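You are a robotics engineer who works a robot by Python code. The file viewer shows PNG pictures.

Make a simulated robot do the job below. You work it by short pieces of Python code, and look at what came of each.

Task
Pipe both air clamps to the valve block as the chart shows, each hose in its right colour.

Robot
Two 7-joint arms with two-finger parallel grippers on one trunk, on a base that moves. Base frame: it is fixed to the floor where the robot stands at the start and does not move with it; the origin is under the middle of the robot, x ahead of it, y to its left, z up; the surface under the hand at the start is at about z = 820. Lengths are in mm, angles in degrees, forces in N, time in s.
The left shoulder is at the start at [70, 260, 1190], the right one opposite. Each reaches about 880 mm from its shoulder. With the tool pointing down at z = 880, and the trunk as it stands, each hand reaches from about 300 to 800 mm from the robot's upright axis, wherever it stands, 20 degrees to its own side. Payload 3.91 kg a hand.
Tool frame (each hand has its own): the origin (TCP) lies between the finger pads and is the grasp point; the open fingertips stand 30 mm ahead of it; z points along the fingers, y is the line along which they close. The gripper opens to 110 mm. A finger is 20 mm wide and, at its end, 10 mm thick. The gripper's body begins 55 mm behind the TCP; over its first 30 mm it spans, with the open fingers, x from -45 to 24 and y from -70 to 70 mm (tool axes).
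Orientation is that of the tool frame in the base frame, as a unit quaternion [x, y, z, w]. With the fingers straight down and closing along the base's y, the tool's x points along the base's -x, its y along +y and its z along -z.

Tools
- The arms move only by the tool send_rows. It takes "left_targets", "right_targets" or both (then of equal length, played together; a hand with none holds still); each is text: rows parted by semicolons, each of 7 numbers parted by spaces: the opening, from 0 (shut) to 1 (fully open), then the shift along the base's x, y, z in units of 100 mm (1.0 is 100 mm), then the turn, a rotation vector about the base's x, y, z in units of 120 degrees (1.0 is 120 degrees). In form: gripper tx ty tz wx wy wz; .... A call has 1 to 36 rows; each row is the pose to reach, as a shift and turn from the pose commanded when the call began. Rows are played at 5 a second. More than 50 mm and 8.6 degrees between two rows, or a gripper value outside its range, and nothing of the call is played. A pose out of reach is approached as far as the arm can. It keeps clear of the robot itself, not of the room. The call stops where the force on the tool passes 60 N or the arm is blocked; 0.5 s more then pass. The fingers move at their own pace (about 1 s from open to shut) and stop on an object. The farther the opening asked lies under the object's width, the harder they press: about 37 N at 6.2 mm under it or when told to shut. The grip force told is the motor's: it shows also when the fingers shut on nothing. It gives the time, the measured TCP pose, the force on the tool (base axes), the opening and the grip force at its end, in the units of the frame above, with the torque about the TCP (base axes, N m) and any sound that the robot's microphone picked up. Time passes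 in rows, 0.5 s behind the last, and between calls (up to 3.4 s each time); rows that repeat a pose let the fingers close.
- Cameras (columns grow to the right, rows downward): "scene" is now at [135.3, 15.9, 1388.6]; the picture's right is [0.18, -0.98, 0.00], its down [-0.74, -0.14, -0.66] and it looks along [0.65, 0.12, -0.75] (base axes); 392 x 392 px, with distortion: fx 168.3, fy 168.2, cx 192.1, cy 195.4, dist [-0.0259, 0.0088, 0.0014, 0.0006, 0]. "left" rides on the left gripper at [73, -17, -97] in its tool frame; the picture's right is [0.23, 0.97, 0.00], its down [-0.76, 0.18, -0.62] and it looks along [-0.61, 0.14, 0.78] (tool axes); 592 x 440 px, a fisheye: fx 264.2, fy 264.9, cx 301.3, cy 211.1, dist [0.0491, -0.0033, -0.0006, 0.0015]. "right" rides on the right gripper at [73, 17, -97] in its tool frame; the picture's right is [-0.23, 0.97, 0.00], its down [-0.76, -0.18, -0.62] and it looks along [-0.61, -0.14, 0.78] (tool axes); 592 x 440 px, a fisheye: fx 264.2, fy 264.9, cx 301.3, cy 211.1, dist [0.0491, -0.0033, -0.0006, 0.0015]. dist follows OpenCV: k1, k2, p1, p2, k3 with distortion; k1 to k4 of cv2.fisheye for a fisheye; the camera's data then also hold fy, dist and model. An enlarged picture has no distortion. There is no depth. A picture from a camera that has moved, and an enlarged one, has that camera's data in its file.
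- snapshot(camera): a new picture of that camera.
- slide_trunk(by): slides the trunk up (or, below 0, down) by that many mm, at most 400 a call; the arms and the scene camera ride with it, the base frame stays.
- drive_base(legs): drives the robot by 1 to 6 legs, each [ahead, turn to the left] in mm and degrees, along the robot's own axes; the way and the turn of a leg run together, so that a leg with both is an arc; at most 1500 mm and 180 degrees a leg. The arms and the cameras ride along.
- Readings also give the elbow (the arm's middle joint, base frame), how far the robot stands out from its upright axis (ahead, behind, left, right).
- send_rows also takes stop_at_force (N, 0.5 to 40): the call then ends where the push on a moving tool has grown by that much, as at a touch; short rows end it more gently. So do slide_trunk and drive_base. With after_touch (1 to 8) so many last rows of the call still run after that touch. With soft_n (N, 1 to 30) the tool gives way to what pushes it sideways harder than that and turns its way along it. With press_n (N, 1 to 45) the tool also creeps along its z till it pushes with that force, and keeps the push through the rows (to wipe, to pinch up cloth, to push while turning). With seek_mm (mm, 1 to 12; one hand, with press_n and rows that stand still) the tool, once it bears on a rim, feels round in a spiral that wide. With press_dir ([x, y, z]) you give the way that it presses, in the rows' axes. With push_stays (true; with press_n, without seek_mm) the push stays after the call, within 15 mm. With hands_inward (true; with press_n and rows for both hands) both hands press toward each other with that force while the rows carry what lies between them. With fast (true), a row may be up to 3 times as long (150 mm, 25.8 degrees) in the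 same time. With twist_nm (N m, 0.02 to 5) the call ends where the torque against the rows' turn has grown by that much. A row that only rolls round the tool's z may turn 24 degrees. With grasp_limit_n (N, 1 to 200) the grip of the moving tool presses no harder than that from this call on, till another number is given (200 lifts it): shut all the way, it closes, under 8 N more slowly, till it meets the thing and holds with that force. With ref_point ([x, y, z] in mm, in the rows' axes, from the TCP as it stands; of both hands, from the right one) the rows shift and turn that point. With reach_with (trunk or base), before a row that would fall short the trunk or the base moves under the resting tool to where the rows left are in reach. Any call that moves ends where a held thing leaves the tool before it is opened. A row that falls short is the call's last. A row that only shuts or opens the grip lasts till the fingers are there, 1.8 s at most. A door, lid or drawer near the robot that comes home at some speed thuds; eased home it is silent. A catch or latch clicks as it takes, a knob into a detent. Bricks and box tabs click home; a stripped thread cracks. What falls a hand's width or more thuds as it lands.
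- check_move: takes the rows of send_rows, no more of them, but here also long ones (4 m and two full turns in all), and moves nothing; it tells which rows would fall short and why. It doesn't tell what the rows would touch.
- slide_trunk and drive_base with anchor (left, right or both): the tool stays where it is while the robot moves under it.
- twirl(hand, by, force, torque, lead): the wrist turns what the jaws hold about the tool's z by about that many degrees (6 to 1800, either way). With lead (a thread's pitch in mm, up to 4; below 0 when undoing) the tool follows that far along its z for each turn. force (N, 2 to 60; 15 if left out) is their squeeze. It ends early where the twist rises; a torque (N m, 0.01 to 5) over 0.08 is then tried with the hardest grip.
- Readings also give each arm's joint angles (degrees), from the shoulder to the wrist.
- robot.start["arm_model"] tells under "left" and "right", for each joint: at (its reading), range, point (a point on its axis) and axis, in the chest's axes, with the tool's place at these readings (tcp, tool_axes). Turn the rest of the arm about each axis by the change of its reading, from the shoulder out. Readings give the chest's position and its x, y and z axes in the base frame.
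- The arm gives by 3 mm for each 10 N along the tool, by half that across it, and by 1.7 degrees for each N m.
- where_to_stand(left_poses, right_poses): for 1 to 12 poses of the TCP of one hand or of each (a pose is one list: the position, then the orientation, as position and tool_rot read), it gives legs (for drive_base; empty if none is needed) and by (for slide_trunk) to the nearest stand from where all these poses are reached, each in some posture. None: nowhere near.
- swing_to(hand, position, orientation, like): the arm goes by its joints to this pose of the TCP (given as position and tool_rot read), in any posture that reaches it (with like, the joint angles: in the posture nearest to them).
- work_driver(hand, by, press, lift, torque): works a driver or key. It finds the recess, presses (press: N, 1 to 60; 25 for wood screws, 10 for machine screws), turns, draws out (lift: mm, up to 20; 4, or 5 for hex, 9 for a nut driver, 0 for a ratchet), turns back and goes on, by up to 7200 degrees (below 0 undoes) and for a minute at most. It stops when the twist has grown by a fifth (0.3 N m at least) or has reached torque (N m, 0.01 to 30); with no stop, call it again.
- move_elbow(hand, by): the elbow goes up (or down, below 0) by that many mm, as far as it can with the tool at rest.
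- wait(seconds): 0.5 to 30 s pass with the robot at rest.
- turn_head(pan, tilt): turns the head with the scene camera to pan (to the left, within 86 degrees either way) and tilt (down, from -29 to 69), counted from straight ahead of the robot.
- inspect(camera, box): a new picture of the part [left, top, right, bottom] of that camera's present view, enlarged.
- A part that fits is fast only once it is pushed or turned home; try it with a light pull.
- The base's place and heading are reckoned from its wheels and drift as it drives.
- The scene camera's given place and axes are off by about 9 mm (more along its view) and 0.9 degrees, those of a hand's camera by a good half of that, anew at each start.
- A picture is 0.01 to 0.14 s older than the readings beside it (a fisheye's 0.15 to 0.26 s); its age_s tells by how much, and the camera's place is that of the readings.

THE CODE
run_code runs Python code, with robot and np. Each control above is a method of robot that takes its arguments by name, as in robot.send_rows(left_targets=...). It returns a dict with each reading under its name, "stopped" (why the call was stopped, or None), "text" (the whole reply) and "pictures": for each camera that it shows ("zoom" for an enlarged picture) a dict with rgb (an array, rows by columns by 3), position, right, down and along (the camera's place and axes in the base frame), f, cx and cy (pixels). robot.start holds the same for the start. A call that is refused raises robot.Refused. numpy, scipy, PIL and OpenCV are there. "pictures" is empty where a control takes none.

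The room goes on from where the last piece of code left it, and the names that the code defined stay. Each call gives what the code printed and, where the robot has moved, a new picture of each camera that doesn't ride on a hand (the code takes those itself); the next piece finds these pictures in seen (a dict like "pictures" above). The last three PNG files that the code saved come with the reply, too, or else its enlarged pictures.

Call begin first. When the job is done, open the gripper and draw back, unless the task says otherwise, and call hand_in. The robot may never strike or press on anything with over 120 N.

Request:
begin()

```text
The code runs in /workdir/runs/start0.
clock: 0.0
left_position: [537.3, 261.8, 1134.6]
left_tool_rot: [-0.001, 1.0, 0.0, 0.001]
left_force: [-0.9, 1.3, 0.9]
left_wrist_torque: [-0.01, -0.01, 0.0]
left_opening: 109.9
left_grip_force: 0.0
left_joint angles: [128.4, 28.6, -115.1, 93.1, -83.6, 32.8, 148.8]
left_elbow: [348.9, 418.8, 1397.6]
right_position: [361.9, -136.5, 1219.5]
right_tool_rot: [0.0, 1.0, 0.0, 0.0]
right_force: [0.2, 0.6, -0.8]
right_wrist_torque: [0.01, 0.0, 0.01]
right_opening: 110.0
right_grip_force: 0.0
right_joint angles: [137.6, 23.4, -87.6, 121.0, -83.6, 48.3, -168.6]
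right_elbow: [312.4, -381.8, 1456.3]
trunk travel left (down, up): [-700.0, 240.0]
robot x, y, heading: [-0.1, -2.1, 0.1]
stands out: [591.0, 284.0, 496.0, 442.0]
chest position: [0.5, 0.8, 1189.7]
chest axes: [[1.0, 0.0, -0.0002], [0.0, 1.0, 0.0], [0.0002, 0.0, 1.0]]
head pan, tilt: [10.6, 48.8]
at 0 s; pictures: scene
```

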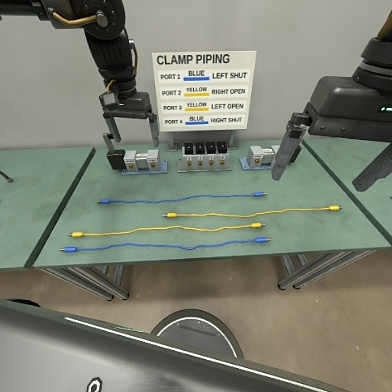

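```python
from PIL import Image
print(robot.start.keys())
print(robot.start['text'] if 'text' in robot.start else '')
def save(p,name,scale=1):
    im=Image.fromarray(p['rgb'])
    if scale!=1: im=im.resize((int(im.width*scale),int(im.height*scale)),Image.LANCZOS)
    im.save(name)
r=robot.inspect(camera='scene',box=[140,40,260,140]); print(r['text']); z1=r['pictures']['zoom']; save(z1,'a.png')
r=robot.inspect(camera='scene',box=[100,120,290,190]); z2=r['pictures']['zoom']; save(z2,'b.png')
r=robot.inspect(camera='scene',box=[40,130,360,290]); z3=r['pictures']['zoom']; save(z3,'c.png')
print({k:v for k,v in z2.items() if k!='rgb'}, z2['rgb'].shape)
```

```text
dict_keys(['stopped', 'text', 'clock', 'left_position', 'left_tool_rot', 'left_force', 'left_wrist_torque', 'left_opening', 'left_grip_force', 'left_joint angles', 'left_elbow', 'right_position', 'right_tool_rot', 'right_force', 'right_wrist_torque', 'right_opening', 'right_grip_force', 'right_joint angles', 'right_elbow', 'trunk travel left (down, up)', 'robot x, y, heading', 'stands out', 'chest position', 'chest axes', 'head pan, tilt', 'pictures', 'arm_model'])
clock: 0.0
left_position: [537.3, 261.8, 1134.6]
left_tool_rot: [-0.001, 1.0, 0.0, 0.001]
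left_force: [-0.9, 1.3, 0.9]
left_wrist_torque: [-0.01, -0.01, 0.0]
left_opening: 109.9
left_grip_force: 0.0
left_joint angles: [128.4, 28.6, -115.1, 93.1, -83.6, 32.8, 148.8]
left_elbow: [348.9, 418.8, 1397.6]
right_position: [361.9, -136.5, 1219.5]
right_tool_rot: [0.0, 1.0, 0.0, 0.0]
right_force: [0.2, 0.6, -0.8]
right_wrist_torque: [0.01, 0.0, 0.01]
right_opening: 110.0
right_grip_force: 0.0
right_joint angles: [137.6, 23.4, -87.6, 121.0, -83.6, 48.3, -168.6]
right_elbow: [312.4, -381.8, 1456.3]
trunk travel left (down, up): [-700.0, 240.0]
robot x, y, heading: [-0.1, -2.1, 0.1]
stands out: [591.0, 284.0, 496.0, 442.0]
chest position: [0.5, 0.8, 1189.7]
chest axes: [[1.0, 0.0, -0.0002], [0.0, 1.0, 0.0], [0.0002, 0.0, 1.0]]
head pan, tilt: [10.6, 48.8]
3.20 times; it has an f, cx and cy of its own
{'position': array([ 135.3,   15.9, 1388.6]), 'right': array([ 0.1834, -0.983 ,  0.    ]), 'down': array([-0.7394, -0.138 , -0.659 ]), 'along': array([ 0.6478,  0.1209, -0.7521]), 'f': 342.9, 'cx': 190.1, 'cy': 279.4, 'age_s': 0.095} (392, 392, 3)
at 0 s; pictures: a.png, b.png, c.png
```

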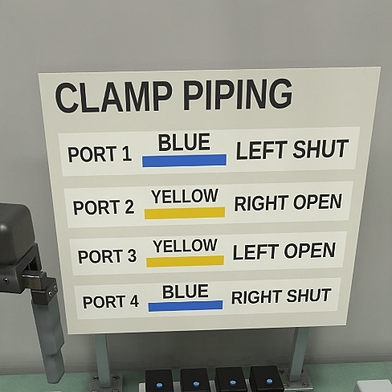

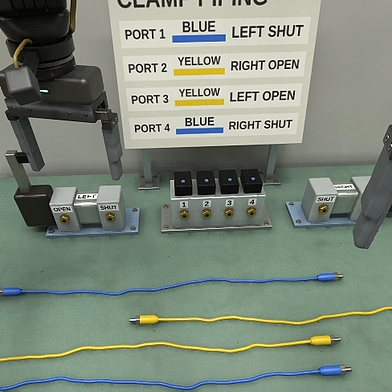

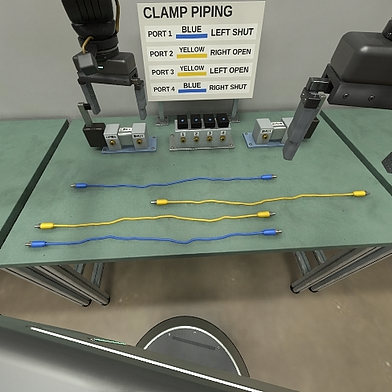

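```python
r=robot.inspect(camera='scene',box=[105,130,175,185]); save(r['pictures']['zoom'],'a.png',2)
r=robot.snapshot(camera='left'); save(r['pictures']['left'],'b.png',1.5); print({k:v for k,v in r['pictures']['left'].items() if k!='rgb'})
r=robot.snapshot(camera='right'); save(r['pictures']['right'],'c.png',1.5)
print(robot.start['arm_model'])
print({k:v for k,v in robot.start['pictures']['scene'].items() if k!='rgb'})
```

```text
{'position': array([ 466.6,  243.6, 1232.2]), 'right': array([-2.273e-01,  9.738e-01,  6.000e-04]), 'down': array([0.7614, 0.1773, 0.6236]), 'along': array([ 0.6071,  0.1422, -0.7818]), 'f': 264.2, 'cx': 301.3, 'cy': 211.1, 'fy': 264.9, 'dist': array([ 0.0491, -0.0033, -0.0006,  0.0015]), 'model': 'fisheye', 'age_s': 0.218}
{'left': {'at': [128.42, 28.62, -115.14, 93.11, -83.65, 32.75, 148.84], 'range': [[-66.0, 170.0], [-23.0, 147.0], [-147.0, 147.0], [2.0, 144.0], [-84.0, 84.0], [-115.0, 115.0], [-172.0, 172.0]], 'point': [[69.8, 187.7, 0.1], [69.8, 260.1, 0.1], [147.9, 314.5, 62.0], [348.7, 416.7, 204.6], [502.3, 240.1, 199.9], [538.2, 261.8, 134.7], [538.2, 261.8, 79.7]], 'axis': [[0.0, -1.0, 0.0], [-0.6216, 0.0, 0.7833], [-0.6876, -0.479, -0.5456], [0.4033, 0.373, -0.8356], [-0.7193, -0.4352, -0.5414], [-0.5175, 0.8557, -0.0003], [-0.0006, 0.0, 1.0]], 'slides': [False, False, False, False, False, False, False], 'tcp': [538.3, 261.8, -55.3], 'tool_axes': [[-1.0, -0.0001, -0.0006], [-0.0001, 1.0, 0.0], [0.0006, 0.0, -1.0]]}, 'right': {'at': [137.6, 23.4, -87.58, 120.97, -83.65, 48.29, -168.6], 'range': [[-66.0, 170.0], [-23.0, 147.0], [-147.0, 147.0], [2.0, 144.0], [-84.0, 84.0], [-115.0, 115.0], [-172.0, 172.0]], 'point': [[69.8, -187.8, 0.1], [69.8, -260.2, 0.1], [140.0, -305.3, 77.0], [311.2, -382.1, 266.5], [304.6, -148.1, 272.7], [361.4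, -136.6, 221.2], [361.4, -136.6, 166.2]], 'axis': [[0.0, -1.0, 0.0], [0.7386, 0.0, -0.6741], [0.6187, -0.3972, 0.6778], [-0.7493, -0.0387, 0.6612], [0.6521, 0.1312, 0.7467], [-0.1978, 0.9802, 0.0006], [0.0001, 0.0006, -1.0]], 'slides': [False, False, False, False, False, False, False], 'tcp': [361.4, -136.5, 31.2], 'tool_axes': [[-1.0, -0.0002, -0.0001], [-0.0002, 1.0, 0.0006], [0.0001, 0.0006, -1.0]]}}
{'position': array([ 135.3,   15.9, 1388.6]), 'right': array([ 0.1834, -0.983 ,  0.    ]), 'down': array([-0.7394, -0.138 , -0.659 ]), 'along': array([ 0.6478,  0.1209, -0.7521]), 'f': 168.3, 'cx': 192.1, 'cy': 195.4, 'fy': 168.2, 'dist': array([-0.0259,  0.0088,  0.0014,  0.0006,  0.    ]), 'model': 'radial', 'age_s': 0.095}
at 0 s; pictures: a.png, b.png, c.png
```

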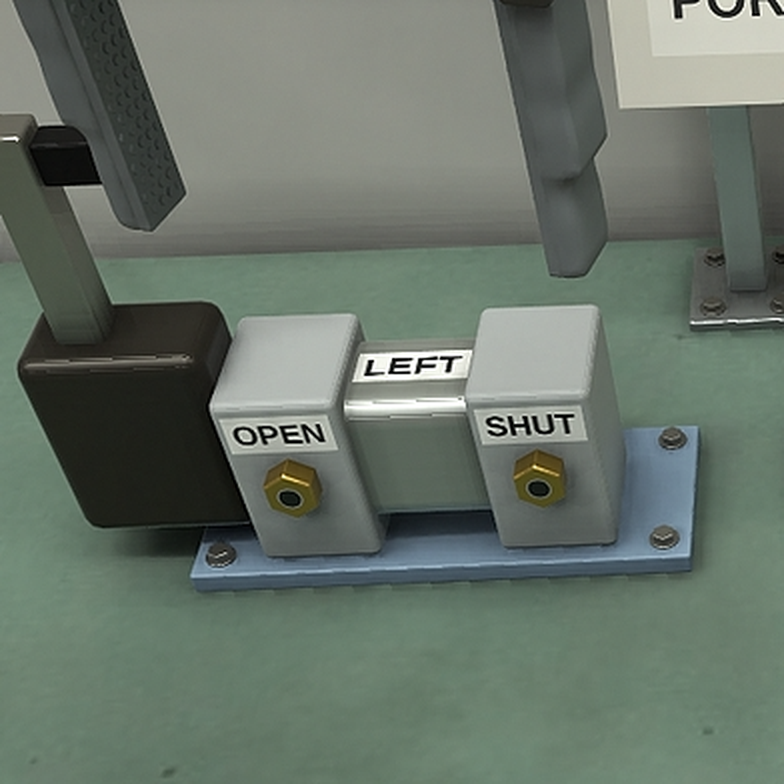

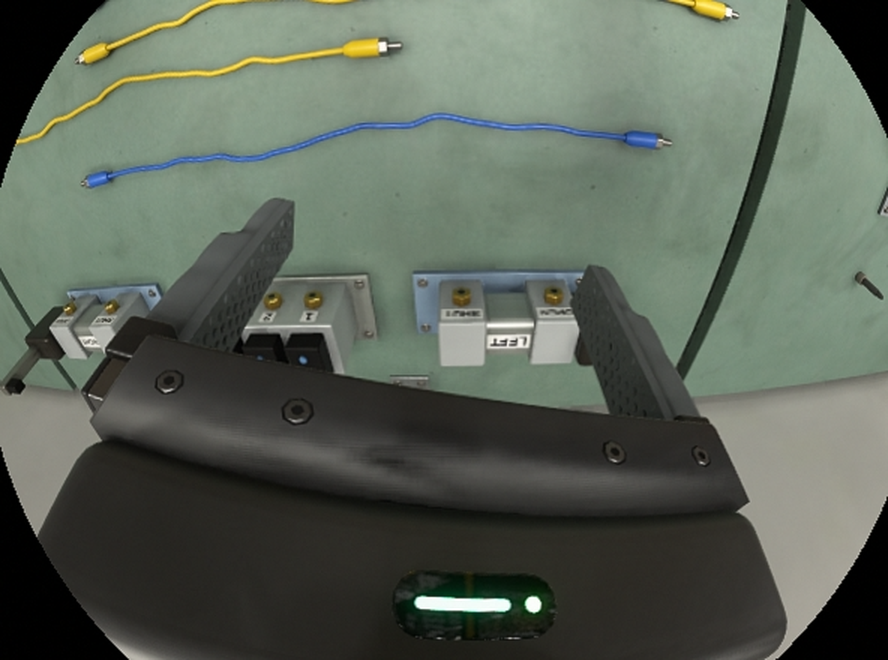

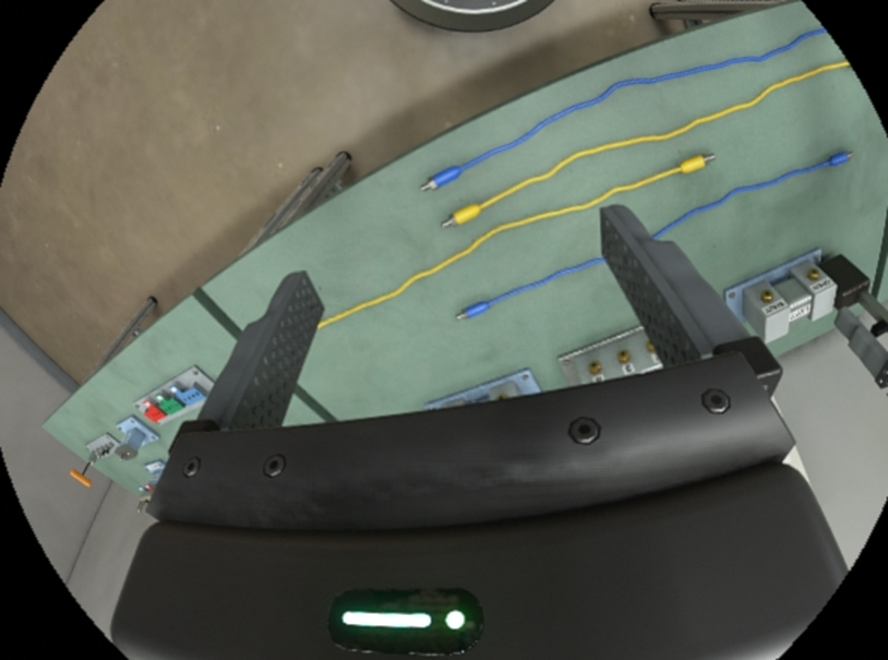

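```python
import cv2
from scipy.spatial.transform import Rotation as Rot
np.set_printoptions(precision=2,suppress=True)
def ray(p,u,v):
    f=p['f']; fy=p.get('fy',f)
    K=np.array([[f,0,p['cx']],[0,fy,p['cy']],[0,0,1.]])
    pt=np.array([[[u,v]]],float)
    if p.get('model')=='fisheye':
        x,y=cv2.fisheye.undistortPoints(pt,K,np.array(p['dist'],float))[0,0]
    elif 'dist' in p:
        x,y=cv2.undistortPoints(pt,K,np.array(p['dist'],float))[0,0]
    else:
        x,y=(u-p['cx'])/f,(v-p['cy'])/fy
    d=x*np.array(p['right'])+y*np.array(p['down'])+np.array(p['along'])
    return np.array(p['position'],float),d/np.linalg.norm(d)
def proj(p,X):
    X=np.atleast_2d(X)-np.array(p['position'])
    c=np.stack([X@p['right'],X@p['down'],X@p['along']],1)
    f=p['f']; fy=p.get('fy',f)
    K=np.array([[f,0,p['cx']],[0,fy,p['cy']],[0,0,1.]])
    if p.get('model')=='fisheye':
        return cv2.fisheye.projectPoints(c[None],np.zeros(3),np.zeros(3),K,np.array(p['dist'],float))[0][0]
    return cv2.projectPoints(c,np.zeros(3),np.zeros(3),K,np.array(p.get('dist',np.zeros(5)),float))[0][:,0]
def onz(p,u,v,z):
    o,d=ray(p,u,v); return o+d*(z-o[2])/d[2]
def tri(rays):
    A=np.zeros((3,3));b=np.zeros(3)
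    for o,d in rays:
        M=np.eye(3)-np.outer(d,d);A+=M;b+=M@o
    X=np.linalg.solve(A,b)
    return X,[float(np.linalg.norm(np.cross(X-o,d))) for o,d in rays]
def zoom(cam,box,name=None,scale=1.5):
    r=robot.inspect(camera=cam,box=[int(b) for b in box]); p=r['pictures']['zoom']
    if name: save(p,name,scale)
    return p
def snap(cam,name=None,scale=1.5):
    p=robot.snapshot(camera=cam)['pictures'][cam]
    if name: save(p,name,scale)
    return p
za=zoom('scene',[172,128,238,180],'a.png',2)
zb=zoom('left',[270,160,400,260],'b.png',1.5)
zc=zoom('left',[210,5,290,60],'c.png',1.5)
print(zb['rgb'].shape)
ps=robot.start['pictures']['scene']
for uv in [(98,202),(268,194),(163,215),(342,208),(66,236),(267,226),(60,250),(271,240)]:
    print(uv,onz(ps,*uv,826))
```

```text
(592, 592, 3)
(98, 202) [508.13 500.27 826.  ]
(268, 194) [ 691.   -227.61  826.  ]
(163, 215) [494.91 202.53 826.  ]
(342, 208) [ 667.48 -529.52  826.  ]
(66, 236) [337.67 529.98 826.  ]
(267, 226) [ 518.97 -205.7   826.  ]
(60, 250) [285.71 514.85 826.  ]
(271, 240) [ 461.25 -214.02  826.  ]
at 0 s; pictures: a.png, b.png, c.png
```

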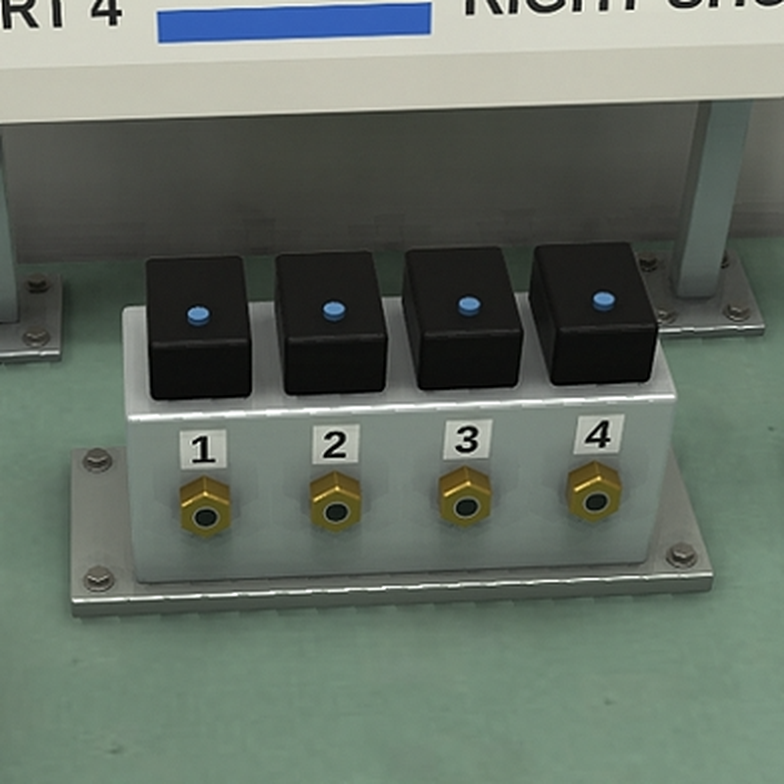

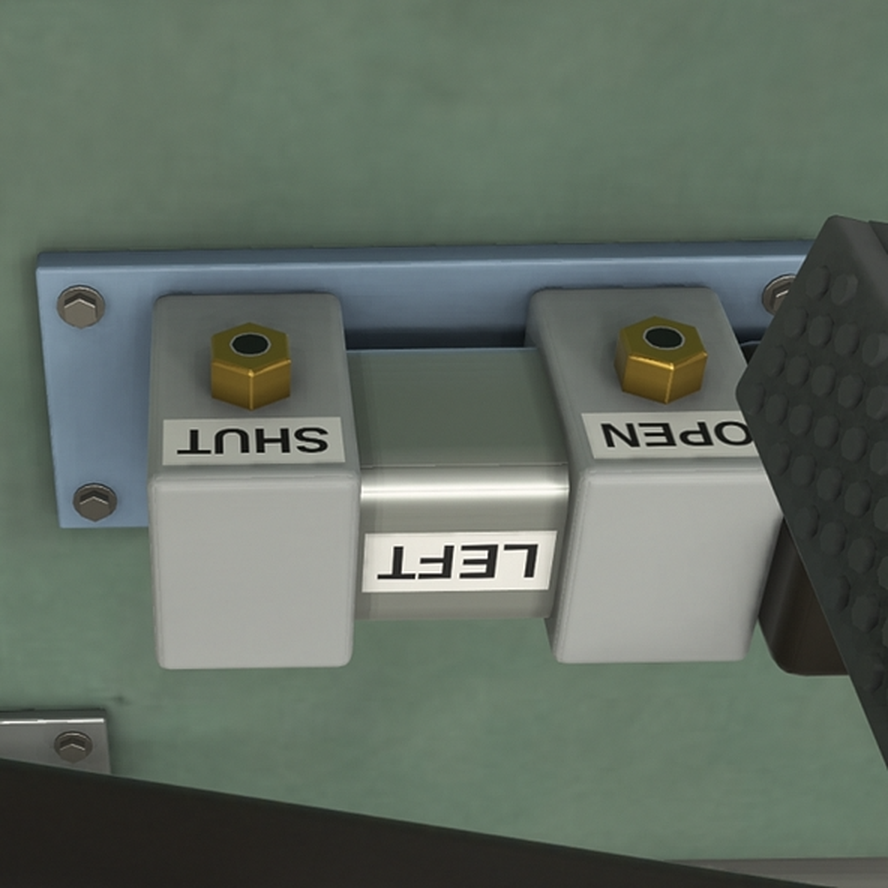

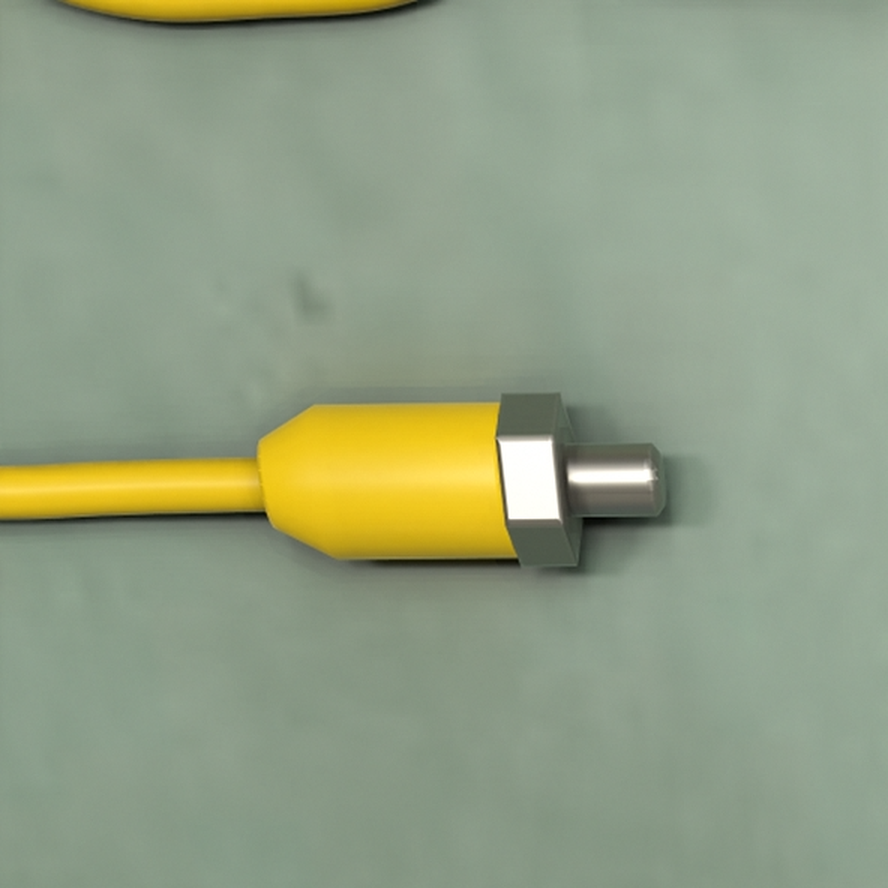

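```python
zd=zoom('scene',[105,130,175,185],'a.png',2)
ze=zoom('left',[150,160,260,260],'b.png',1.5)
zf=zoom('scene',[235,128,305,180],'c.png',2)
X,e=tri([ray(zd,539/2,488/2),ray(zb,249/1.5,344/1.5)]);print('LS',X,e)
X,e=tri([ray(zd,290/2,498/2),ray(zb,663/1.5,337/1.5)]);print('LO',X,e)
X,e=tri([ray(zd,664/2,536/2),ray(zb,80/1.5,303/1.5)]);print('bolt',X,e)
X,e=tri([ray(zd,672/2,436/2),ray(zb,94/1.5,501/1.5)]);print('bolt',X,e)
```

```text
LS [690.39 302.62 905.35] [3.686495126934341, 3.6864951269341444]
LO [659.52 392.47 913.6 ] [1.1207127893706246, 1.1207127893706195]
bolt [719.31 264.9  860.49] [4.820491821944514, 4.820491821944246]
bolt [783.83 280.62 862.46] [5.568107046530351, 5.568107046530461]
at 0 s; pictures: a.png, b.png, c.png
```

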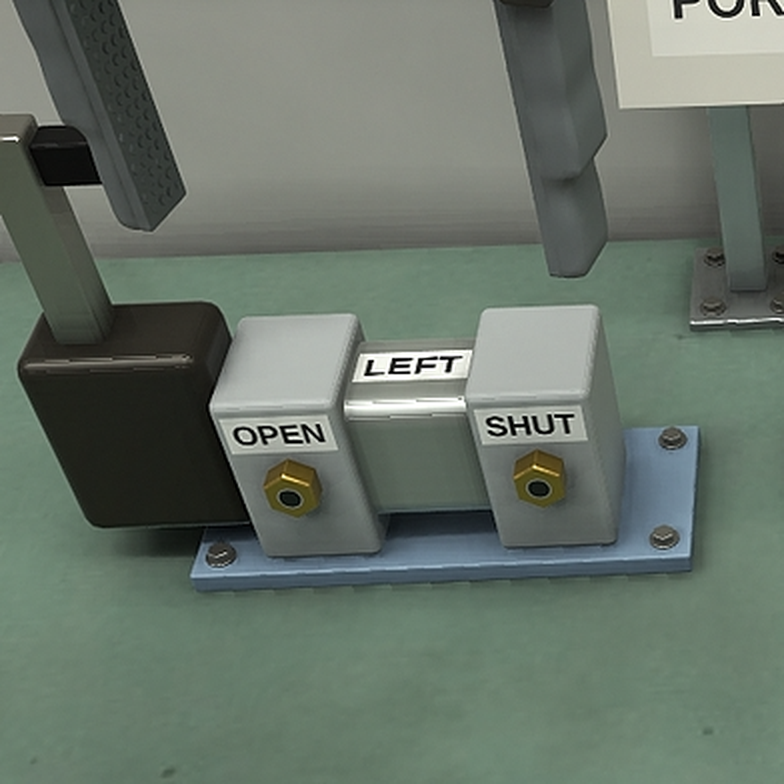

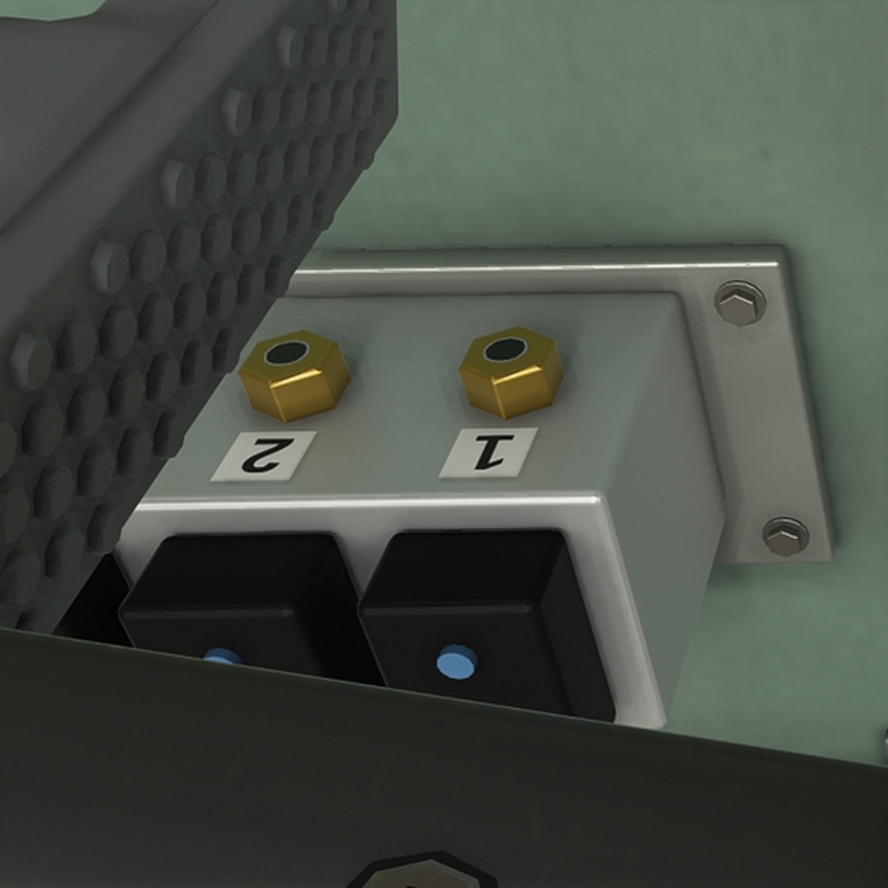

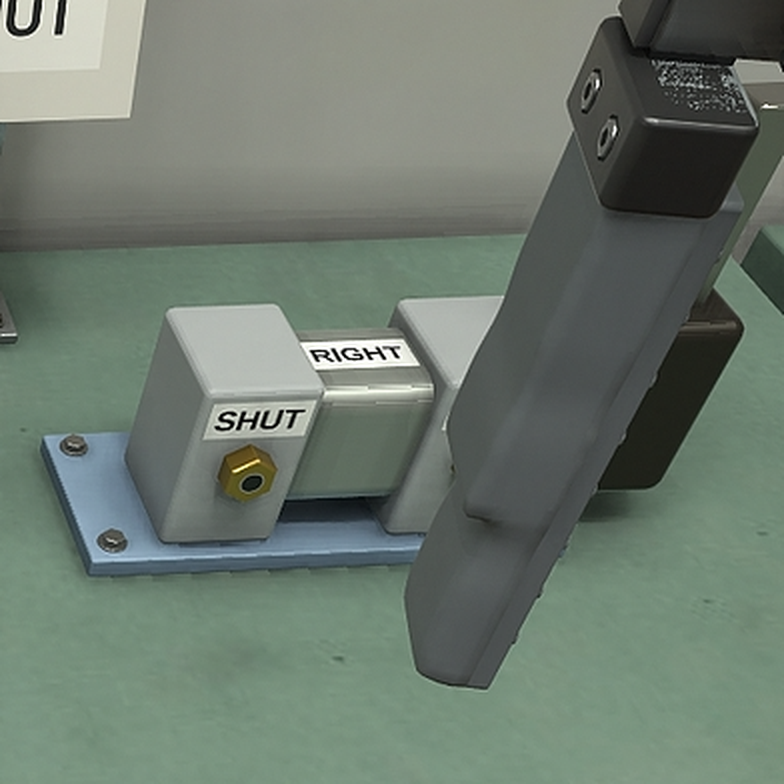

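```python
for n,uv in dict(edgeL=(36,267),edgeM=(200,258),edgeR=(380,249),backL=(95,148),backR=(305,138)).items(): print(n,onz(ps,*uv,820))
for z in (860,875):
    print(z)
    print('LO',onz(zd,290/2,498/2,z),'LS',onz(zd,539/2,488/2,z),'RS',onz(zf,252/2,483/2,z))
    for uv in [(205,516),(336,511),(467,506),(596,501)]: print(onz(za,uv[0]/2,uv[1]/2,z))
print('base plate',onz(za,72/2,615/2,820),onz(za,712/2,590/2,820))
print('posts',onz(za,700/2,295/2,826))
```

```text
edgeL [220.46 558.95 820.  ]
edgeM [352.25  29.16 820.  ]
edgeR [ 499.51 -596.63  820.  ]
backL [893.37 755.86 820.  ]
backR [1251.42 -525.2   820.  ]
860
LO [719.24 433.84 860.  ] LS [746.25 327.21 860.  ] RS [ 874.72 -185.52  860.  ]
[790.87 152.85 860.  ]
[804.33  99.01 860.  ]
[817.86  44.88 860.  ]
[831.31  -8.7  860.  ]
875
LO [702.67 421.98 875.  ] LS [728.92 318.38 875.  ] RS [ 853.74 -179.8   875.  ]
[772.27 148.96 875.  ]
[785.35  96.65 875.  ]
[798.49  44.05 875.  ]
[811.56  -8.   875.  ]
base plate [763.44 206.44 820.  ] [830.77 -64.57 820.  ]
posts [1054.07  -51.02  826.  ]
at 0 s; pictures: none, as the robot has not moved
```

```python
r=robot.turn_head(pan=0,tilt=69); print(r['text'])
p=snap('scene','a.png',2)
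```

```text
clock: 1.2
left_position: [537.3, 261.8, 1134.6]
left_tool_rot: [-0.001, 1.0, 0.0, 0.001]
left_force: [-0.6, 1.3, 0.5]
left_wrist_torque: [0.02, 0.0, 0.0]
left_opening: 109.9
left_grip_force: 0.1
left_joint angles: [128.4, 28.6, -115.1, 93.1, -83.6, 32.8, 148.8]
left_elbow: [348.9, 418.8, 1397.6]
right_position: [361.9, -136.5, 1219.5]
right_tool_rot: [0.0, 1.0, 0.0, 0.0]
right_force: [-0.5, -0.5, -0.5]
right_wrist_torque: [0.01, -0.01, 0.02]
right_opening: 110.0
right_grip_force: 0.0
right_joint angles: [137.6, 23.4, -87.6, 121.0, -83.6, 48.3, -168.6]
right_elbow: [312.4, -381.8, 1456.3]
trunk travel left (down, up): [-700.0, 240.0]
robot x, y, heading: [-0.1, -2.1, 0.1]
stands out: [591.0, 284.0, 496.0, 442.0]
chest position: [0.5, 0.9, 1189.7]
chest axes: [[1.0, 0.0, -0.0002], [0.0, 1.0, -0.0001], [0.0002, 0.0001, 1.0]]
head pan, tilt: [0.1, 68.7]
at 1 s; pictures: scene, a.png
```

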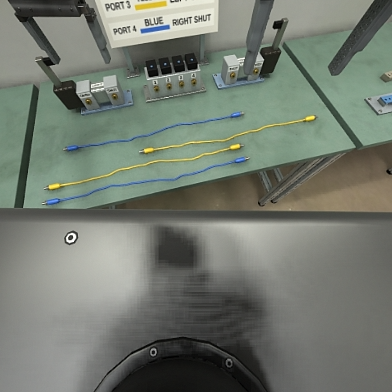

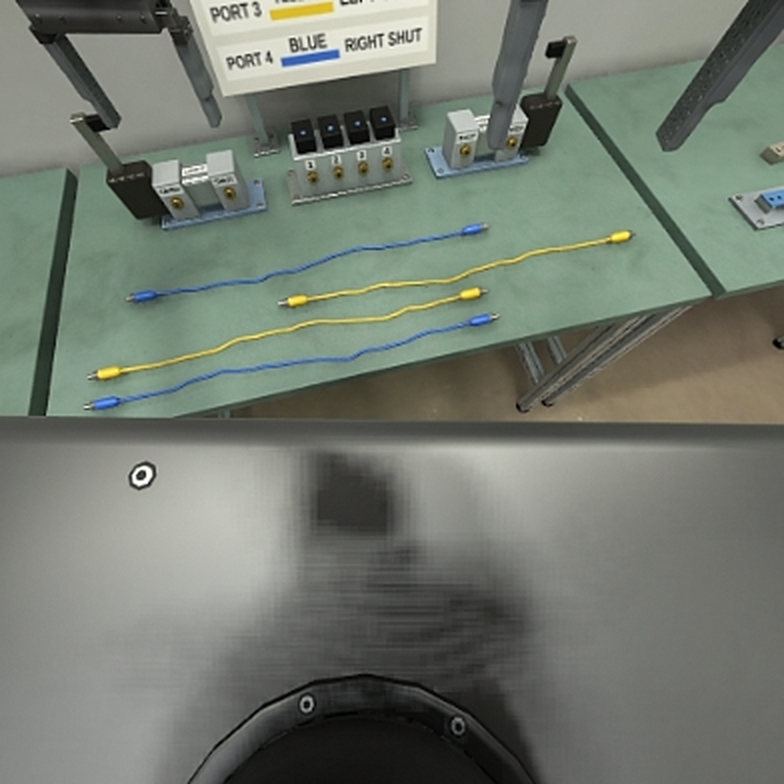

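```python
S={}
def upd(r):
    S.update({k:v for k,v in r.items() if k not in('pictures','text')}); return r
upd(r)
def pose(h): return np.array(S[h+'_position'],float),Rot.from_quat(S[h+'_tool_rot'])
G={'left':1.0,'right':1.0}
def mkrows(h,wps,step=40,astep=7,g=None):
    """wps: list of (pos,rot) absolute"""
    p0,R0=pose(h); rows=[]; pa,Ra=p0,R0
    g=G[h] if g is None else g
    for pb,Rb in wps:
        pb=pa if pb is None else np.array(pb,float); Rb=Ra if Rb is None else Rb
        w=(Rb*Ra.inv()).as_rotvec()
        n=int(max(1,np.ceil(np.linalg.norm(pb-pa)/step),np.ceil(np.degrees(np.linalg.norm(w))/astep)))
        for i in range(1,n+1):
            p=pa+(pb-pa)*i/n; R=Rot.from_rotvec(w*i/n)*Ra
            rows.append([g,*((p-p0)/100),*(np.degrees((R*R0.inv()).as_rotvec())/120)])
        pa,Ra=pb,Rb
    return rows
def fmt(rows): return '; '.join(' '.join('%.5f'%x for x in r) for r in rows)
def brief(r,h):
    print(h,'t',r['clock'],'pos',r[h+'_position'],'F',r[h+'_force'],'T',r[h+'_wrist_torque'],'open',r[h+'_opening'],'gf',r[h+'_grip_force'],'J',r[h+'_joint angles'],'STOP:' if r['stopped'] else '',r['stopped'] or '')
    for l in r['text'].split('\n'):
        if not l.startswith(('left_','right_','clock','trunk travel','robot x','stands out','chest ','head pan')): print('   >',l)
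def move(h,pos=None,rot=None,g=None,step=40,astep=7,wps=None,hold=0,quiet=False,**kw):
    if g is not None: G[h]=g
    rows=mkrows(h,wps or [(pos,rot)],step,astep)
    rows+= [rows[-1]]*hold
    assert len(rows)<=36,len(rows)
    r=upd(robot.send_rows(**{h+'_targets':fmt(rows)},**kw))
    if not quiet or r['stopped']: brief(r,h)
    return r
def chk(h,wps,step=80,astep=15):
    r=robot.check_move(**{h+'_targets':fmt(mkrows(h,wps,step,astep))}); print(r['text']); return r
RD=Rot.from_quat([0,1,0,0])
def ori(yaw,tilt=0,roll=0):
    # yaw: heading of tool -x (plug direction); tilt: fingers lean toward that heading
    return Rot.from_euler('z',yaw,degrees=True)*Rot.from_euler('x',roll,degrees=True)*Rot.from_euler('y',-tilt,degrees=True)*RD
print(ori(0,30).as_matrix())
chk('right',[([400,-200,1150],ori(0,-50))])
```

```text
[[-0.87  0.    0.5 ]
 [ 0.    1.    0.  ]
 [-0.5   0.   -0.87]]
right hand would fall short: row 3, 4 (row 3: joint 3, 7 at its end (1 is at the shoulder); short by 24.0 mm and 11.0 degrees; another posture of the arm reaches the last pose; with reach_with the robot looks for a place from which the rows are in reach)
at 1 s; pictures: scene
```

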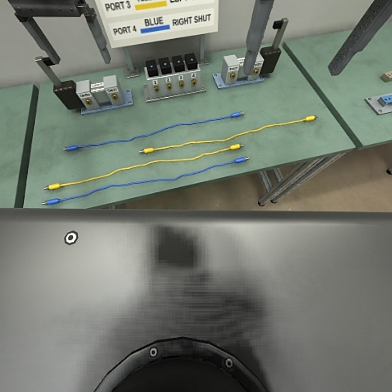

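```python
from scipy.optimize import least_squares
AM=robot.start['arm_model']
def fk(h,q,allp=False):
    m=AM[h]; R=np.eye(3); t=np.zeros(3); pts=[]
    for i in range(7):
        a=np.array(m['axis'][i]);a=a/np.linalg.norm(a);p=np.array(m['point'][i])
        pts.append(R@p+t)
        Ri=Rot.from_rotvec(a*np.radians(q[i]-m['at'][i])).as_matrix()
        t=t+R@(p-Ri@p); R=R@Ri
    T=np.array(m['tool_axes']).T
    if allp: return pts
    return R@np.array(m['tcp'])+t,Rot.from_matrix(R@T)
rng=np.random.default_rng(0)
def ik(h,p,R,q0=None,n=12,chest=np.array([0.5,0.8,1189.7])):
    lo,hi=np.array(AM[h]['range']).T; mid=(lo+hi)/2; half=(hi-lo)/2; out=[]
    for k in range(n):
        qs=np.clip(q0,lo+1,hi-1) if (q0 is not None and k==0) else mid+half*rng.uniform(-.8,.8,7)
        def f(q):
            pp,RR=fk(h,q)
            return np.r_[pp+chest-p,200*(RR*R.inv()).as_rotvec(),3*((q-mid)/half)**3]
        s=least_squares(f,qs,bounds=(lo,hi),max_nfev=60)
        e=np.linalg.norm(s.fun[:6])
        if e<2 and not any(np.abs(s.x-o[1]).max()<10 for o in out): out.append((s.cost,s.x,fk(h,s.x,True)[3]+chest))
    out.sort(key=lambda o:o[0]); return out
Z180=Rot.from_euler('z',180,degrees=True)
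def oriB(yaw,tilt=0,roll=0): return ori(yaw,tilt,roll)*Z180
for nm,of in (('A',ori),('B',oriB)):
  for h,p,yaw in [('left',[660,80,895],0),('left',[660,360,895],0),('left',[540,470,850],90),('left',[340,540,850],90),('right',[660,-80,895],0),('right',[540,-250,850],-90),('right',[340,-180,850],-90)]:
    o=ik(h,np.array(p,float),of(yaw,25),n=6)
    print(nm,h,p,yaw)
    for c,q,e in o[:2]: print('    %.1f'%c,q.round(0),e.round(0))
```

```text
A left [660, 80, 895] 0
    3.2 [  42.   -5.  -31.   83.   25. -101.    7.] [341. 212. 929.]
    4.5 [  90.    9. -101.   75.  -69.  -20.  155.] [ 449.  287. 1183.]
A left [660, 360, 895] 0
    1.8 [ 88.  44. -97.  84. -62. -16. 127.] [ 364.  501. 1175.]
    2.7 [  37.    6.    4.   89.   23. -103.  -28.] [323. 303. 910.]
A left [540, 470, 850] 90
    4.4 [ 93. -18. 118.  92.  39.   9. -76.] [ 439.  170. 1197.]
    5.2 [ 100.   37. -134.   87.  -72.   -6. -130.] [ 385.  470. 1226.]
A left [340, 540, 850] 90
A right [660, -80, 895] 0
    4.5 [  90.    9. -101.   75.  -69.  -20.  155.] [ 449. -287. 1183.]
A right [540, -250, 850] -90
A right [340, -180, 850] -90
B left [660, 80, 895] 0
    2.0 [  95.    7. -110.   76.  -63.  -14.  -21.] [ 449.  279. 1210.]
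    7.1 [  47.   -5.  -43.   77.   62. -103.  161.] [361. 209. 951.]
B left [660, 360, 895] 0
    1.1 [  90.   44. -101.   84.  -59.  -15.  -52.] [ 366.  499. 1185.]
    4.0 [  39.   10.   -6.   86.   49. -104.  135.] [331. 322. 921.]
B left [540, 470, 850] 90
    4.4 [ 100.   37. -132.   87.  -73.   -7.   49.] [ 384.  472. 1223.]
    4.6 [ 95. -17. 121.  93.  36.   9. 102.] [ 440.  175. 1206.]
B left [340, 540, 850] 90
    3.3 [ 90.  -8. 115. 125.  44. -23.  73.] [ 449.  236. 1180.]
    5.3 [-59. 130.  10. 125. -55. -24.  61.] [ 296.  549. 1289.]
B right [660, -80, 895] 0
    1.9 [  95.    7. -110.   77.  -63.  -14.  -21.] [ 449. -279. 1210.]
    7.1 [  47.   -4.  -43.   77.   62. -103.  161.] [ 361. -209.  951.]
B right [540, -250, 850] -90
    4.8 [ 101.    8. -135.   90.  -71.    7.   77.] [ 445. -292. 1242.]
B right [340, -180, 850] -90
    6.5 [ 102.   -4. -131.  129.  -69.   -0.  126.] [ 441. -207. 1250.]
at 1 s; pictures: none, as the robot has not moved
```

```python
move('right',[430,-200,1180],ori(-90))
move('right',[450,-230,1150],ori(-180))
pr=snap('right','a.png',1.5)
r=upd(robot.turn_head(pan=10,tilt=45))
```

```text
right t 4.3 pos [430.2, -199.5, 1181.2] F [0.6, 0.3, 0.3] T [-0.02, 0.01, 0.01] open 110.0 gf 0.0 J [143.7, 27.4, -115.0, 116.6, -70.6, 42.7, -93.8]  
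   > right joints allow a turn about the tool's z of: [260.0, -80.0]
right t 7.3 pos [449.6, -230.8, 1150.8] F [-0.7, -0.5, -0.4] T [0.01, -0.01, 0.01] open 110.0 gf 0.0 J [139.8, 30.9, -117.6, 115.8, -71.9, 37.8, -9.5]  
   > right joints allow a turn about the tool's z of: [180.0, -160.0]
at 9 s; pictures: scene, a.png
```

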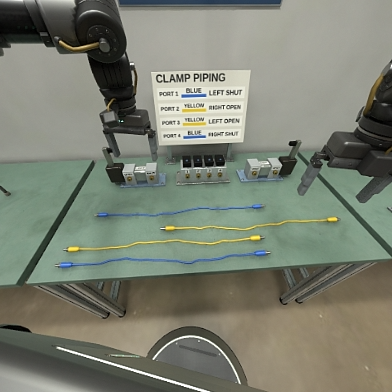

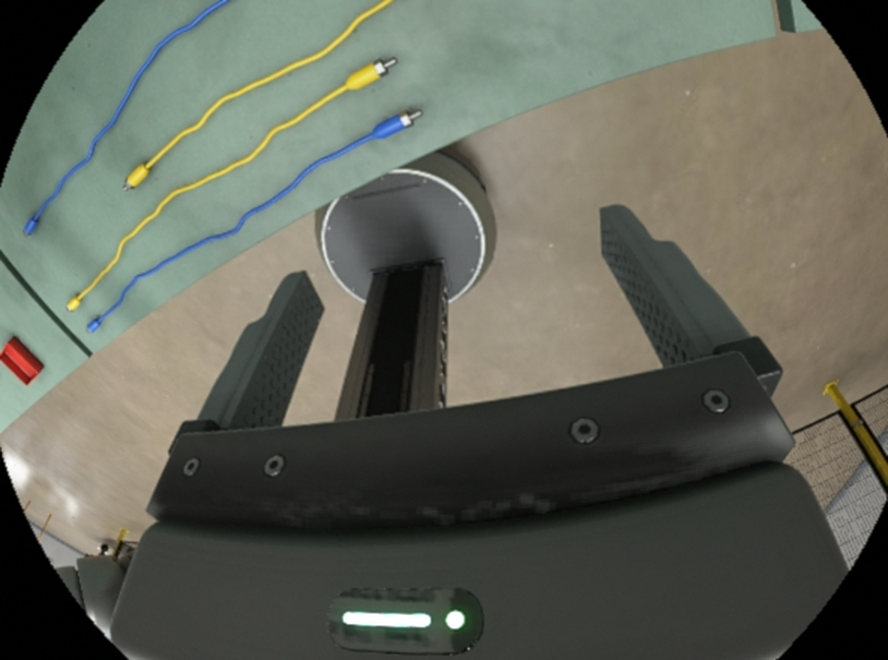

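```python
import time
def ikm(h,p,R,dz=0,q0=(100,20,-110,90,-65,0,0)):
    lo,hi=np.array(AM[h]['range']).T; mid=(lo+hi)/2; half=(hi-lo)/2
    chest=np.array([0.5,0.8,1189.7+dz]); best=None
    for j7 in (-120,0,120):
        qs=np.array(q0,float); qs[6]=j7
        def f(q):
            pp,RR=fk(h,q)
            return np.r_[pp+chest-p,200*(RR*R.inv()).as_rotvec(),1.5*((q-mid)/half)**3]
        s=least_squares(f,qs,bounds=(lo,hi),max_nfev=40)
        if best is None or s.cost<best.cost: best=s
    return np.linalg.norm(best.fun[:6]).round(1),best.x.round(0)
fw=110
t0=time.time()
for dz in (0,120):
  for tilt in (0,20):
    print('dz',dz,'tilt',tilt)
    for h,p,yaw in [('left',[750-fw,80,895],0),('left',[750-fw,363,895],0),('left',[750-fw,-27,895],0),('left',[617-fw,455,850],90),('left',[400-fw,525,850],90),('left',[520-fw,170,850],90),('right',[400-fw,-160,850],-90),('right',[617-fw,-230,850],-90),('right',[520-fw,-515,850],-90)]:
        print('  ',h,p,yaw,*ikm(h,np.array(p,float),oriB(yaw,tilt),dz))
print(time.time()-t0)
```

```text
dz 0 tilt 0
   left [640, 80, 895] 0 0.0 [  98.   -3. -124.   54.  -65.   27.  -29.]
   left [640, 363, 895] 0 0.0 [ 100.   28. -124.   62.  -67.   21.  -54.]
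   left [640, -27, 895] 0 0.1 [  97.  -23. -144.   37.  -53.   48.  -17.]
   left [507, 455, 850] 90 0.0 [  97.   55. -118.   92.  -68.    3.   37.]
   left [290, 525, 850] 90 0.1 [-14.  94.  -9. 124. -70.  -9.  33.]
   left [410, 170, 850] 90 0.0 [  98.   22. -120.  123.  -63.   -8.   97.]
   right [290, -160, 850] -90 0.2 [ 106.    3. -138.  144.  -46.  -24.  124.]
   right [507, -230, 850] -90 0.0 [  98.   29. -119.  103.  -64.    1.   73.]
   right [410, -515, 850] -90 0.0 [  96.   73. -114.  105.  -72.   -3.   32.]
dz 0 tilt 20
   left [640, 80, 895] 0 0.0 [  97.    7. -113.   78.  -63.   -8.  -17.]
   left [640, 363, 895] 0 0.0 [  94.   43. -107.   85.  -61.   -9.  -49.]
   left [640, -27, 895] 0 0.0 [  94.  -10. -111.   60.  -66.   -5.  -18.]
   left [507, 455, 850] 90 0.0 [ 101.   42. -131.   96.  -72.   -7.   53.]
   left [290, 525, 850] 90 0.0 [ 106.   75. -135.  133.  -83.  -27.   60.]
   left [410, 170, 850] 90 0.0 [ 103.    2. -130.  117.  -68.    2.  109.]
   right [290, -160, 850] -90 0.0 [ 101.   -8. -128.  137.  -67.   -5.  138.]
   right [507, -230, 850] -90 0.0 [ 102.   11. -132.   99.  -69.    4.   84.]
   right [410, -515, 850] -90 0.0 [ 104.   60. -132.  113.  -76.  -17.   52.]
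dz 120 tilt 0
   left [640, 80, 895] 0 0.0 [  82.   -8. -124.   35.  -63.   21.  -39.]
   left [640, 363, 895] 0 0.0 [  82.   25. -114.   47.  -65.   13.  -63.]
   left [640, -27, 895] 0 12.2 [  82.  -23. -147.   28.  -47.   39.  -18.]
   left [507, 455, 850] 90 0.0 [  74.   51. -105.   79.  -62.   -5.   28.]
   left [290, 525, 850] 90 0.0 [ 37.  82. -76. 111. -55. -19.  22.]
   left [410, 170, 850] 90 0.0 [  78.   22. -117.  108.  -63.  -20.   84.]
   right [290, -160, 850] -90 0.0 [  76.   15. -126.  128.  -65.  -34.  109.]
   right [507, -230, 850] -90 0.0 [  79.   28. -112.   89.  -62.  -10.   61.]
   right [410, -515, 850] -90 0.0 [ 65.  68. -97.  93. -61. -11.  23.]
dz 120 tilt 20
   left [640, 80, 895] 0 0.0 [  77.    7. -100.   65.  -62.  -24.  -35.]
   left [640, 363, 895] 0 0.0 [ 72.  41. -92.  74. -56. -19. -62.]
   left [640, -27, 895] 0 0.0 [ 69.  -9. -81.  42. -66. -37. -50.]
   left [507, 455, 850] 90 0.0 [  79.   41. -118.   81.  -68.  -18.   44.]
   left [290, 525, 850] 90 0.0 [  63.   72. -107.  116.  -69.  -40.   46.]
   left [410, 170, 850] 90 0.0 [  84.    2. -131.  101.  -70.  -10.  100.]
   right [290, -160, 850] -90 0.0 [  81.   -6. -135.  120.  -72.  -18.  127.]
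   right [507, -230, 850] -90 0.0 [  84.   11. -128.   83.  -70.   -7.   76.]
   right [410, -515, 850] -90 0.0 [  75.   58. -113.   98.  -68.  -28.   42.]
7.503267526626587
at 9 s; pictures: none, as the robot has not moved
```

```python
move('left',[500,260,1150],ori(-90))
move('left',[450,260,1150],ori(-180))
r=upd(robot.drive_base(legs=[[0,-35.3],[170,0],[0,49.8]])); print(r['text'])
r=upd(robot.turn_head(pan=0,tilt=48))
```

```text
left t 11.6 pos [500.2, 259.5, 1149.5] F [-0.1, -0.1, 0.1] T [-0.04, -0.01, 0.01] open 109.9 gf 0.0 J [139.6, 28.5, -126.5, 104.1, -71.0, 38.8, 67.9]  
   > left joints allow a turn about the tool's z of: [240.0, -100.0]
left t 14.6 pos [450.8, 262.7, 1151.1] F [-0.5, 0.3, -0.3] T [0.0, -0.01, 0.03] open 109.9 gf 0.1 J [145.0, 32.3, -126.9, 116.6, -67.0, 38.2, -13.0]  
   > left joints allow a turn about the tool's z of: [160.0, -180.0]
clock: 20.4
left_position: [505.2, 277.3, 1149.9]
left_tool_rot: [0.991, 0.134, 0.001, 0.0]
left_force: [-0.1, -0.1, -0.4]
left_wrist_torque: [0.04, -0.02, -0.01]
left_opening: 109.9
left_grip_force: 0.0
left_joint angles: [144.8, 32.1, -126.8, 116.4, -67.2, 38.3, -12.9]
left_elbow: [287.0, 404.7, 1453.5]
right_position: [634.9, -196.3, 1150.3]
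right_tool_rot: [0.991, 0.137, -0.002, -0.001]
right_force: [0.0, 0.3, -0.9]
right_wrist_torque: [0.01, 0.0, -0.02]
right_opening: 110.0
right_grip_force: 0.0
right_joint angles: [139.6, 30.8, -117.5, 115.9, -72.0, 37.7, -9.6]
right_elbow: [543.2, -431.0, 1438.7]
trunk travel left (down, up): [-700.0, 240.0]
robot x, y, heading: [138.8, -96.0, 15.4]
stands out: [551.0, 284.0, 520.0, 506.0]
chest position: [139.6, -94.6, 1190.4]
chest axes: [[0.9639, 0.2662, -0.0002], [-0.2662, 0.9639, -0.0004], [0.0001, 0.0004, 1.0]]
head pan, tilt: [9.9, 45.0]
at 21 s; pictures: scene
```

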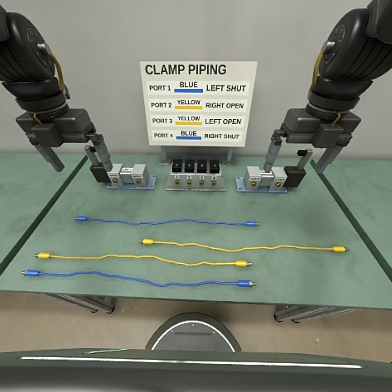

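```python
PSI=15.0; OW=np.array([139.,-95.,0]); RW=Rot.from_euler('z',PSI,degrees=True)
def W(p): return RW.apply(np.array(p,float))+OW
def toW(p): return RW.inv().apply(np.array(p,float)-OW)
def oW(yaw,tilt=0,roll=0): return RW*oriB(yaw,tilt,roll)
def brief(r,h):
    p,R=pose(h); M=(RW.inv()*R*(oriB(0,0)).inv())
    e=M.as_euler('ZXY',degrees=True)
    print(h,'t',r['clock'],'W',toW(p).round(1),'yaw,roll,tilt',np.array([e[0],e[1],-e[2]]).round(1),'Fw',RW.inv().apply(r[h+'_force']).round(1),'T',RW.inv().apply(r[h+'_wrist_torque']).round(2),'open',r[h+'_opening'],'gf',r[h+'_grip_force'],'J',np.round(r[h+'_joint angles']).astype(int),'elb',toW(r[h+'_elbow']).round(0),('STOP: '+str(r['stopped'])) if r['stopped'] else '')
    for l in r['text'].split('\n'):
        if not l.startswith(('left_','right_','clock','trunk travel','robot x','stands out','chest ','head pan','left joints allow','right joints allow')): print('   >',l)
chk('left',[(W([500,200,1020]),oW(0,55))])
move('left',W([500,200,1020]),oW(0,55))
pl=snap('left','a.png',1.5)
```

```text
every row is in reach
left t 23.7 W [ 500.2  202.3 1019.2] yaw,roll,tilt [ 0.3 -0.2 54.8] Fw [ 1.   0.3 -0.4] T [-0.02  0.01  0.01] open 109.9 gf 0.1 J [ 127   -2 -147  144  -67  -55   53] elb [ 386.  230. 1398.]
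at 24 s; pictures: scene, a.png
```

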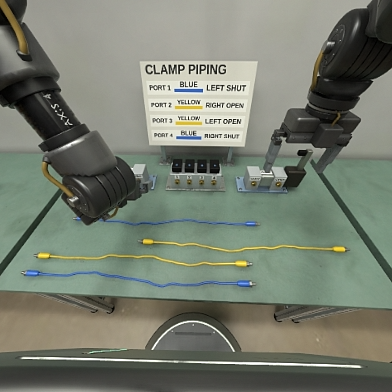

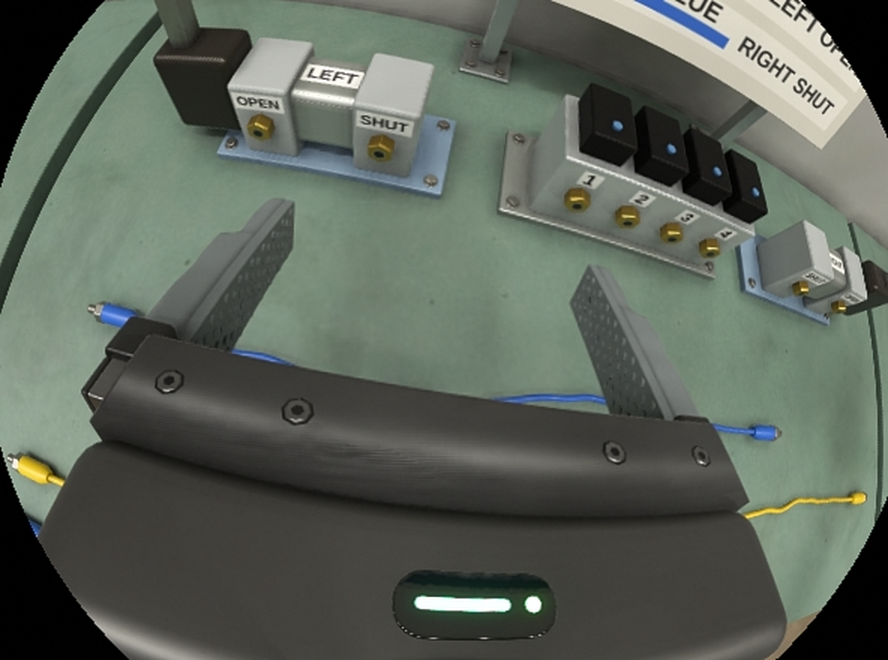

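```python
from scipy import ndimage as ndi
def find_hole(z):
    rgb=z['rgb']; hsv=cv2.cvtColor(cv2.GaussianBlur(rgb,(0,0),1.2),cv2.COLOR_RGB2HSV)
    gold=(hsv[...,0]>12)&(hsv[...,0]<38)&(hsv[...,1]>115)&(hsv[...,2]>35)
    gold=ndi.binary_closing(gold,iterations=2)
    lab,n=ndi.label(gold); H,Wd=gold.shape; best=None
    for i in range(1,n+1):
        m=lab==i
        if m.sum()<600: continue
        holes=ndi.binary_fill_holes(m)&~m
        l2,n2=ndi.label(holes)
        for j in range(1,n2+1):
            hm=l2==j
            if hm.sum()<150 or np.median(hsv[...,2][hm])>90: continue
            c=max(cv2.findContours(hm.astype(np.uint8),cv2.RETR_EXTERNAL,cv2.CHAIN_APPROX_NONE)[0],key=len)
            e=cv2.fitEllipse(c)
            q=hm.sum()/(np.pi*e[1][0]*e[1][1]/4)
            if abs(q-1)>0.09: continue
            d=np.hypot(e[0][0]-Wd/2,e[0][1]-H/2)
            if best is None or d<best[0]: best=(d,e)
    return None if best is None else best[1]
OBS=[]
def montage(ims,name,cols=4,size=296):
    rows=(len(ims)+cols-1)//cols; M=Image.new('RGB',(cols*size,rows*size))
    for i,a in enumerate(ims): M.paste(Image.fromarray(a).resize((size,size),Image.LANCZOS),((i%cols)*size,(i//cols)*size))
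    M.save(name)
def obs_port(h,name,uv,half=24,ims=None):
    u,v=uv
    if not(half<u<592-half and half<v<440-half): return None
    z=zoom(h,[u-half,v-half,u+half,v+half]); e=find_hole(z)
    a=z['rgb'].copy()
    if e is not None:
        cv2.ellipse(a,e,(255,0,0),1); o,d=ray(z,*e[0]); p,R=pose(h)
        OBS.append(dict(h=h,name=name,o=o,d=d,p=p,R=R,e=e,f=z['f'],along=np.array(z['along']),t=S['clock']))
    cv2.putText(a,name,(10,50),0,1.6,(255,0,0),3)
    if ims is not None: ims.append(a)
    return e
ims=[]
for n,uv in dict(LO=(260,128),LS=(380,150),P1=(577,200),P2=(627,216),P3=(671,233),P4=(710,247)).items():
    print(n,obs_port('left',n,(uv[0]/1.5,uv[1]/1.5),ims=ims))
montage(ims,'a.png',3,400)
for o in OBS: print(o['name'],toW(o['o']+o['d']*(870-o['o'][2])/o['d'][2]))
```

```text
LO ((313.58148193359375, 360.06298828125), (45.117515563964844, 97.74609375), 121.1739730834961)
LS ((304.7546691894531, 339.6227722167969), (49.8345947265625, 82.16631317138672), 113.0624008178711)
P1 ((289.3979187011719, 351.2471618652344), (42.771629333496094, 75.77721405029297), 86.87332153320312)
P2 ((282.0543212890625, 355.9279479980469), (38.71145248413086, 78.28813934326172), 83.89063262939453)
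P3 ((283.2320556640625, 354.4729919433594), (35.08116149902344, 81.49214172363281), 82.45175170898438)
P4 ((273.2594299316406, 361.3297424316406), (29.717411041259766, 78.76702880859375), 82.21958923339844)
LO [670.38 365.24 870.  ]
LS [667.61 257.71 870.  ]
P1 [663.08  84.09 870.  ]
P2 [661.68  31.53 870.  ]
P3 [660.31 -20.8  870.  ]
P4 [658.99 -72.82 870.  ]
at 24 s; pictures: a.png
```

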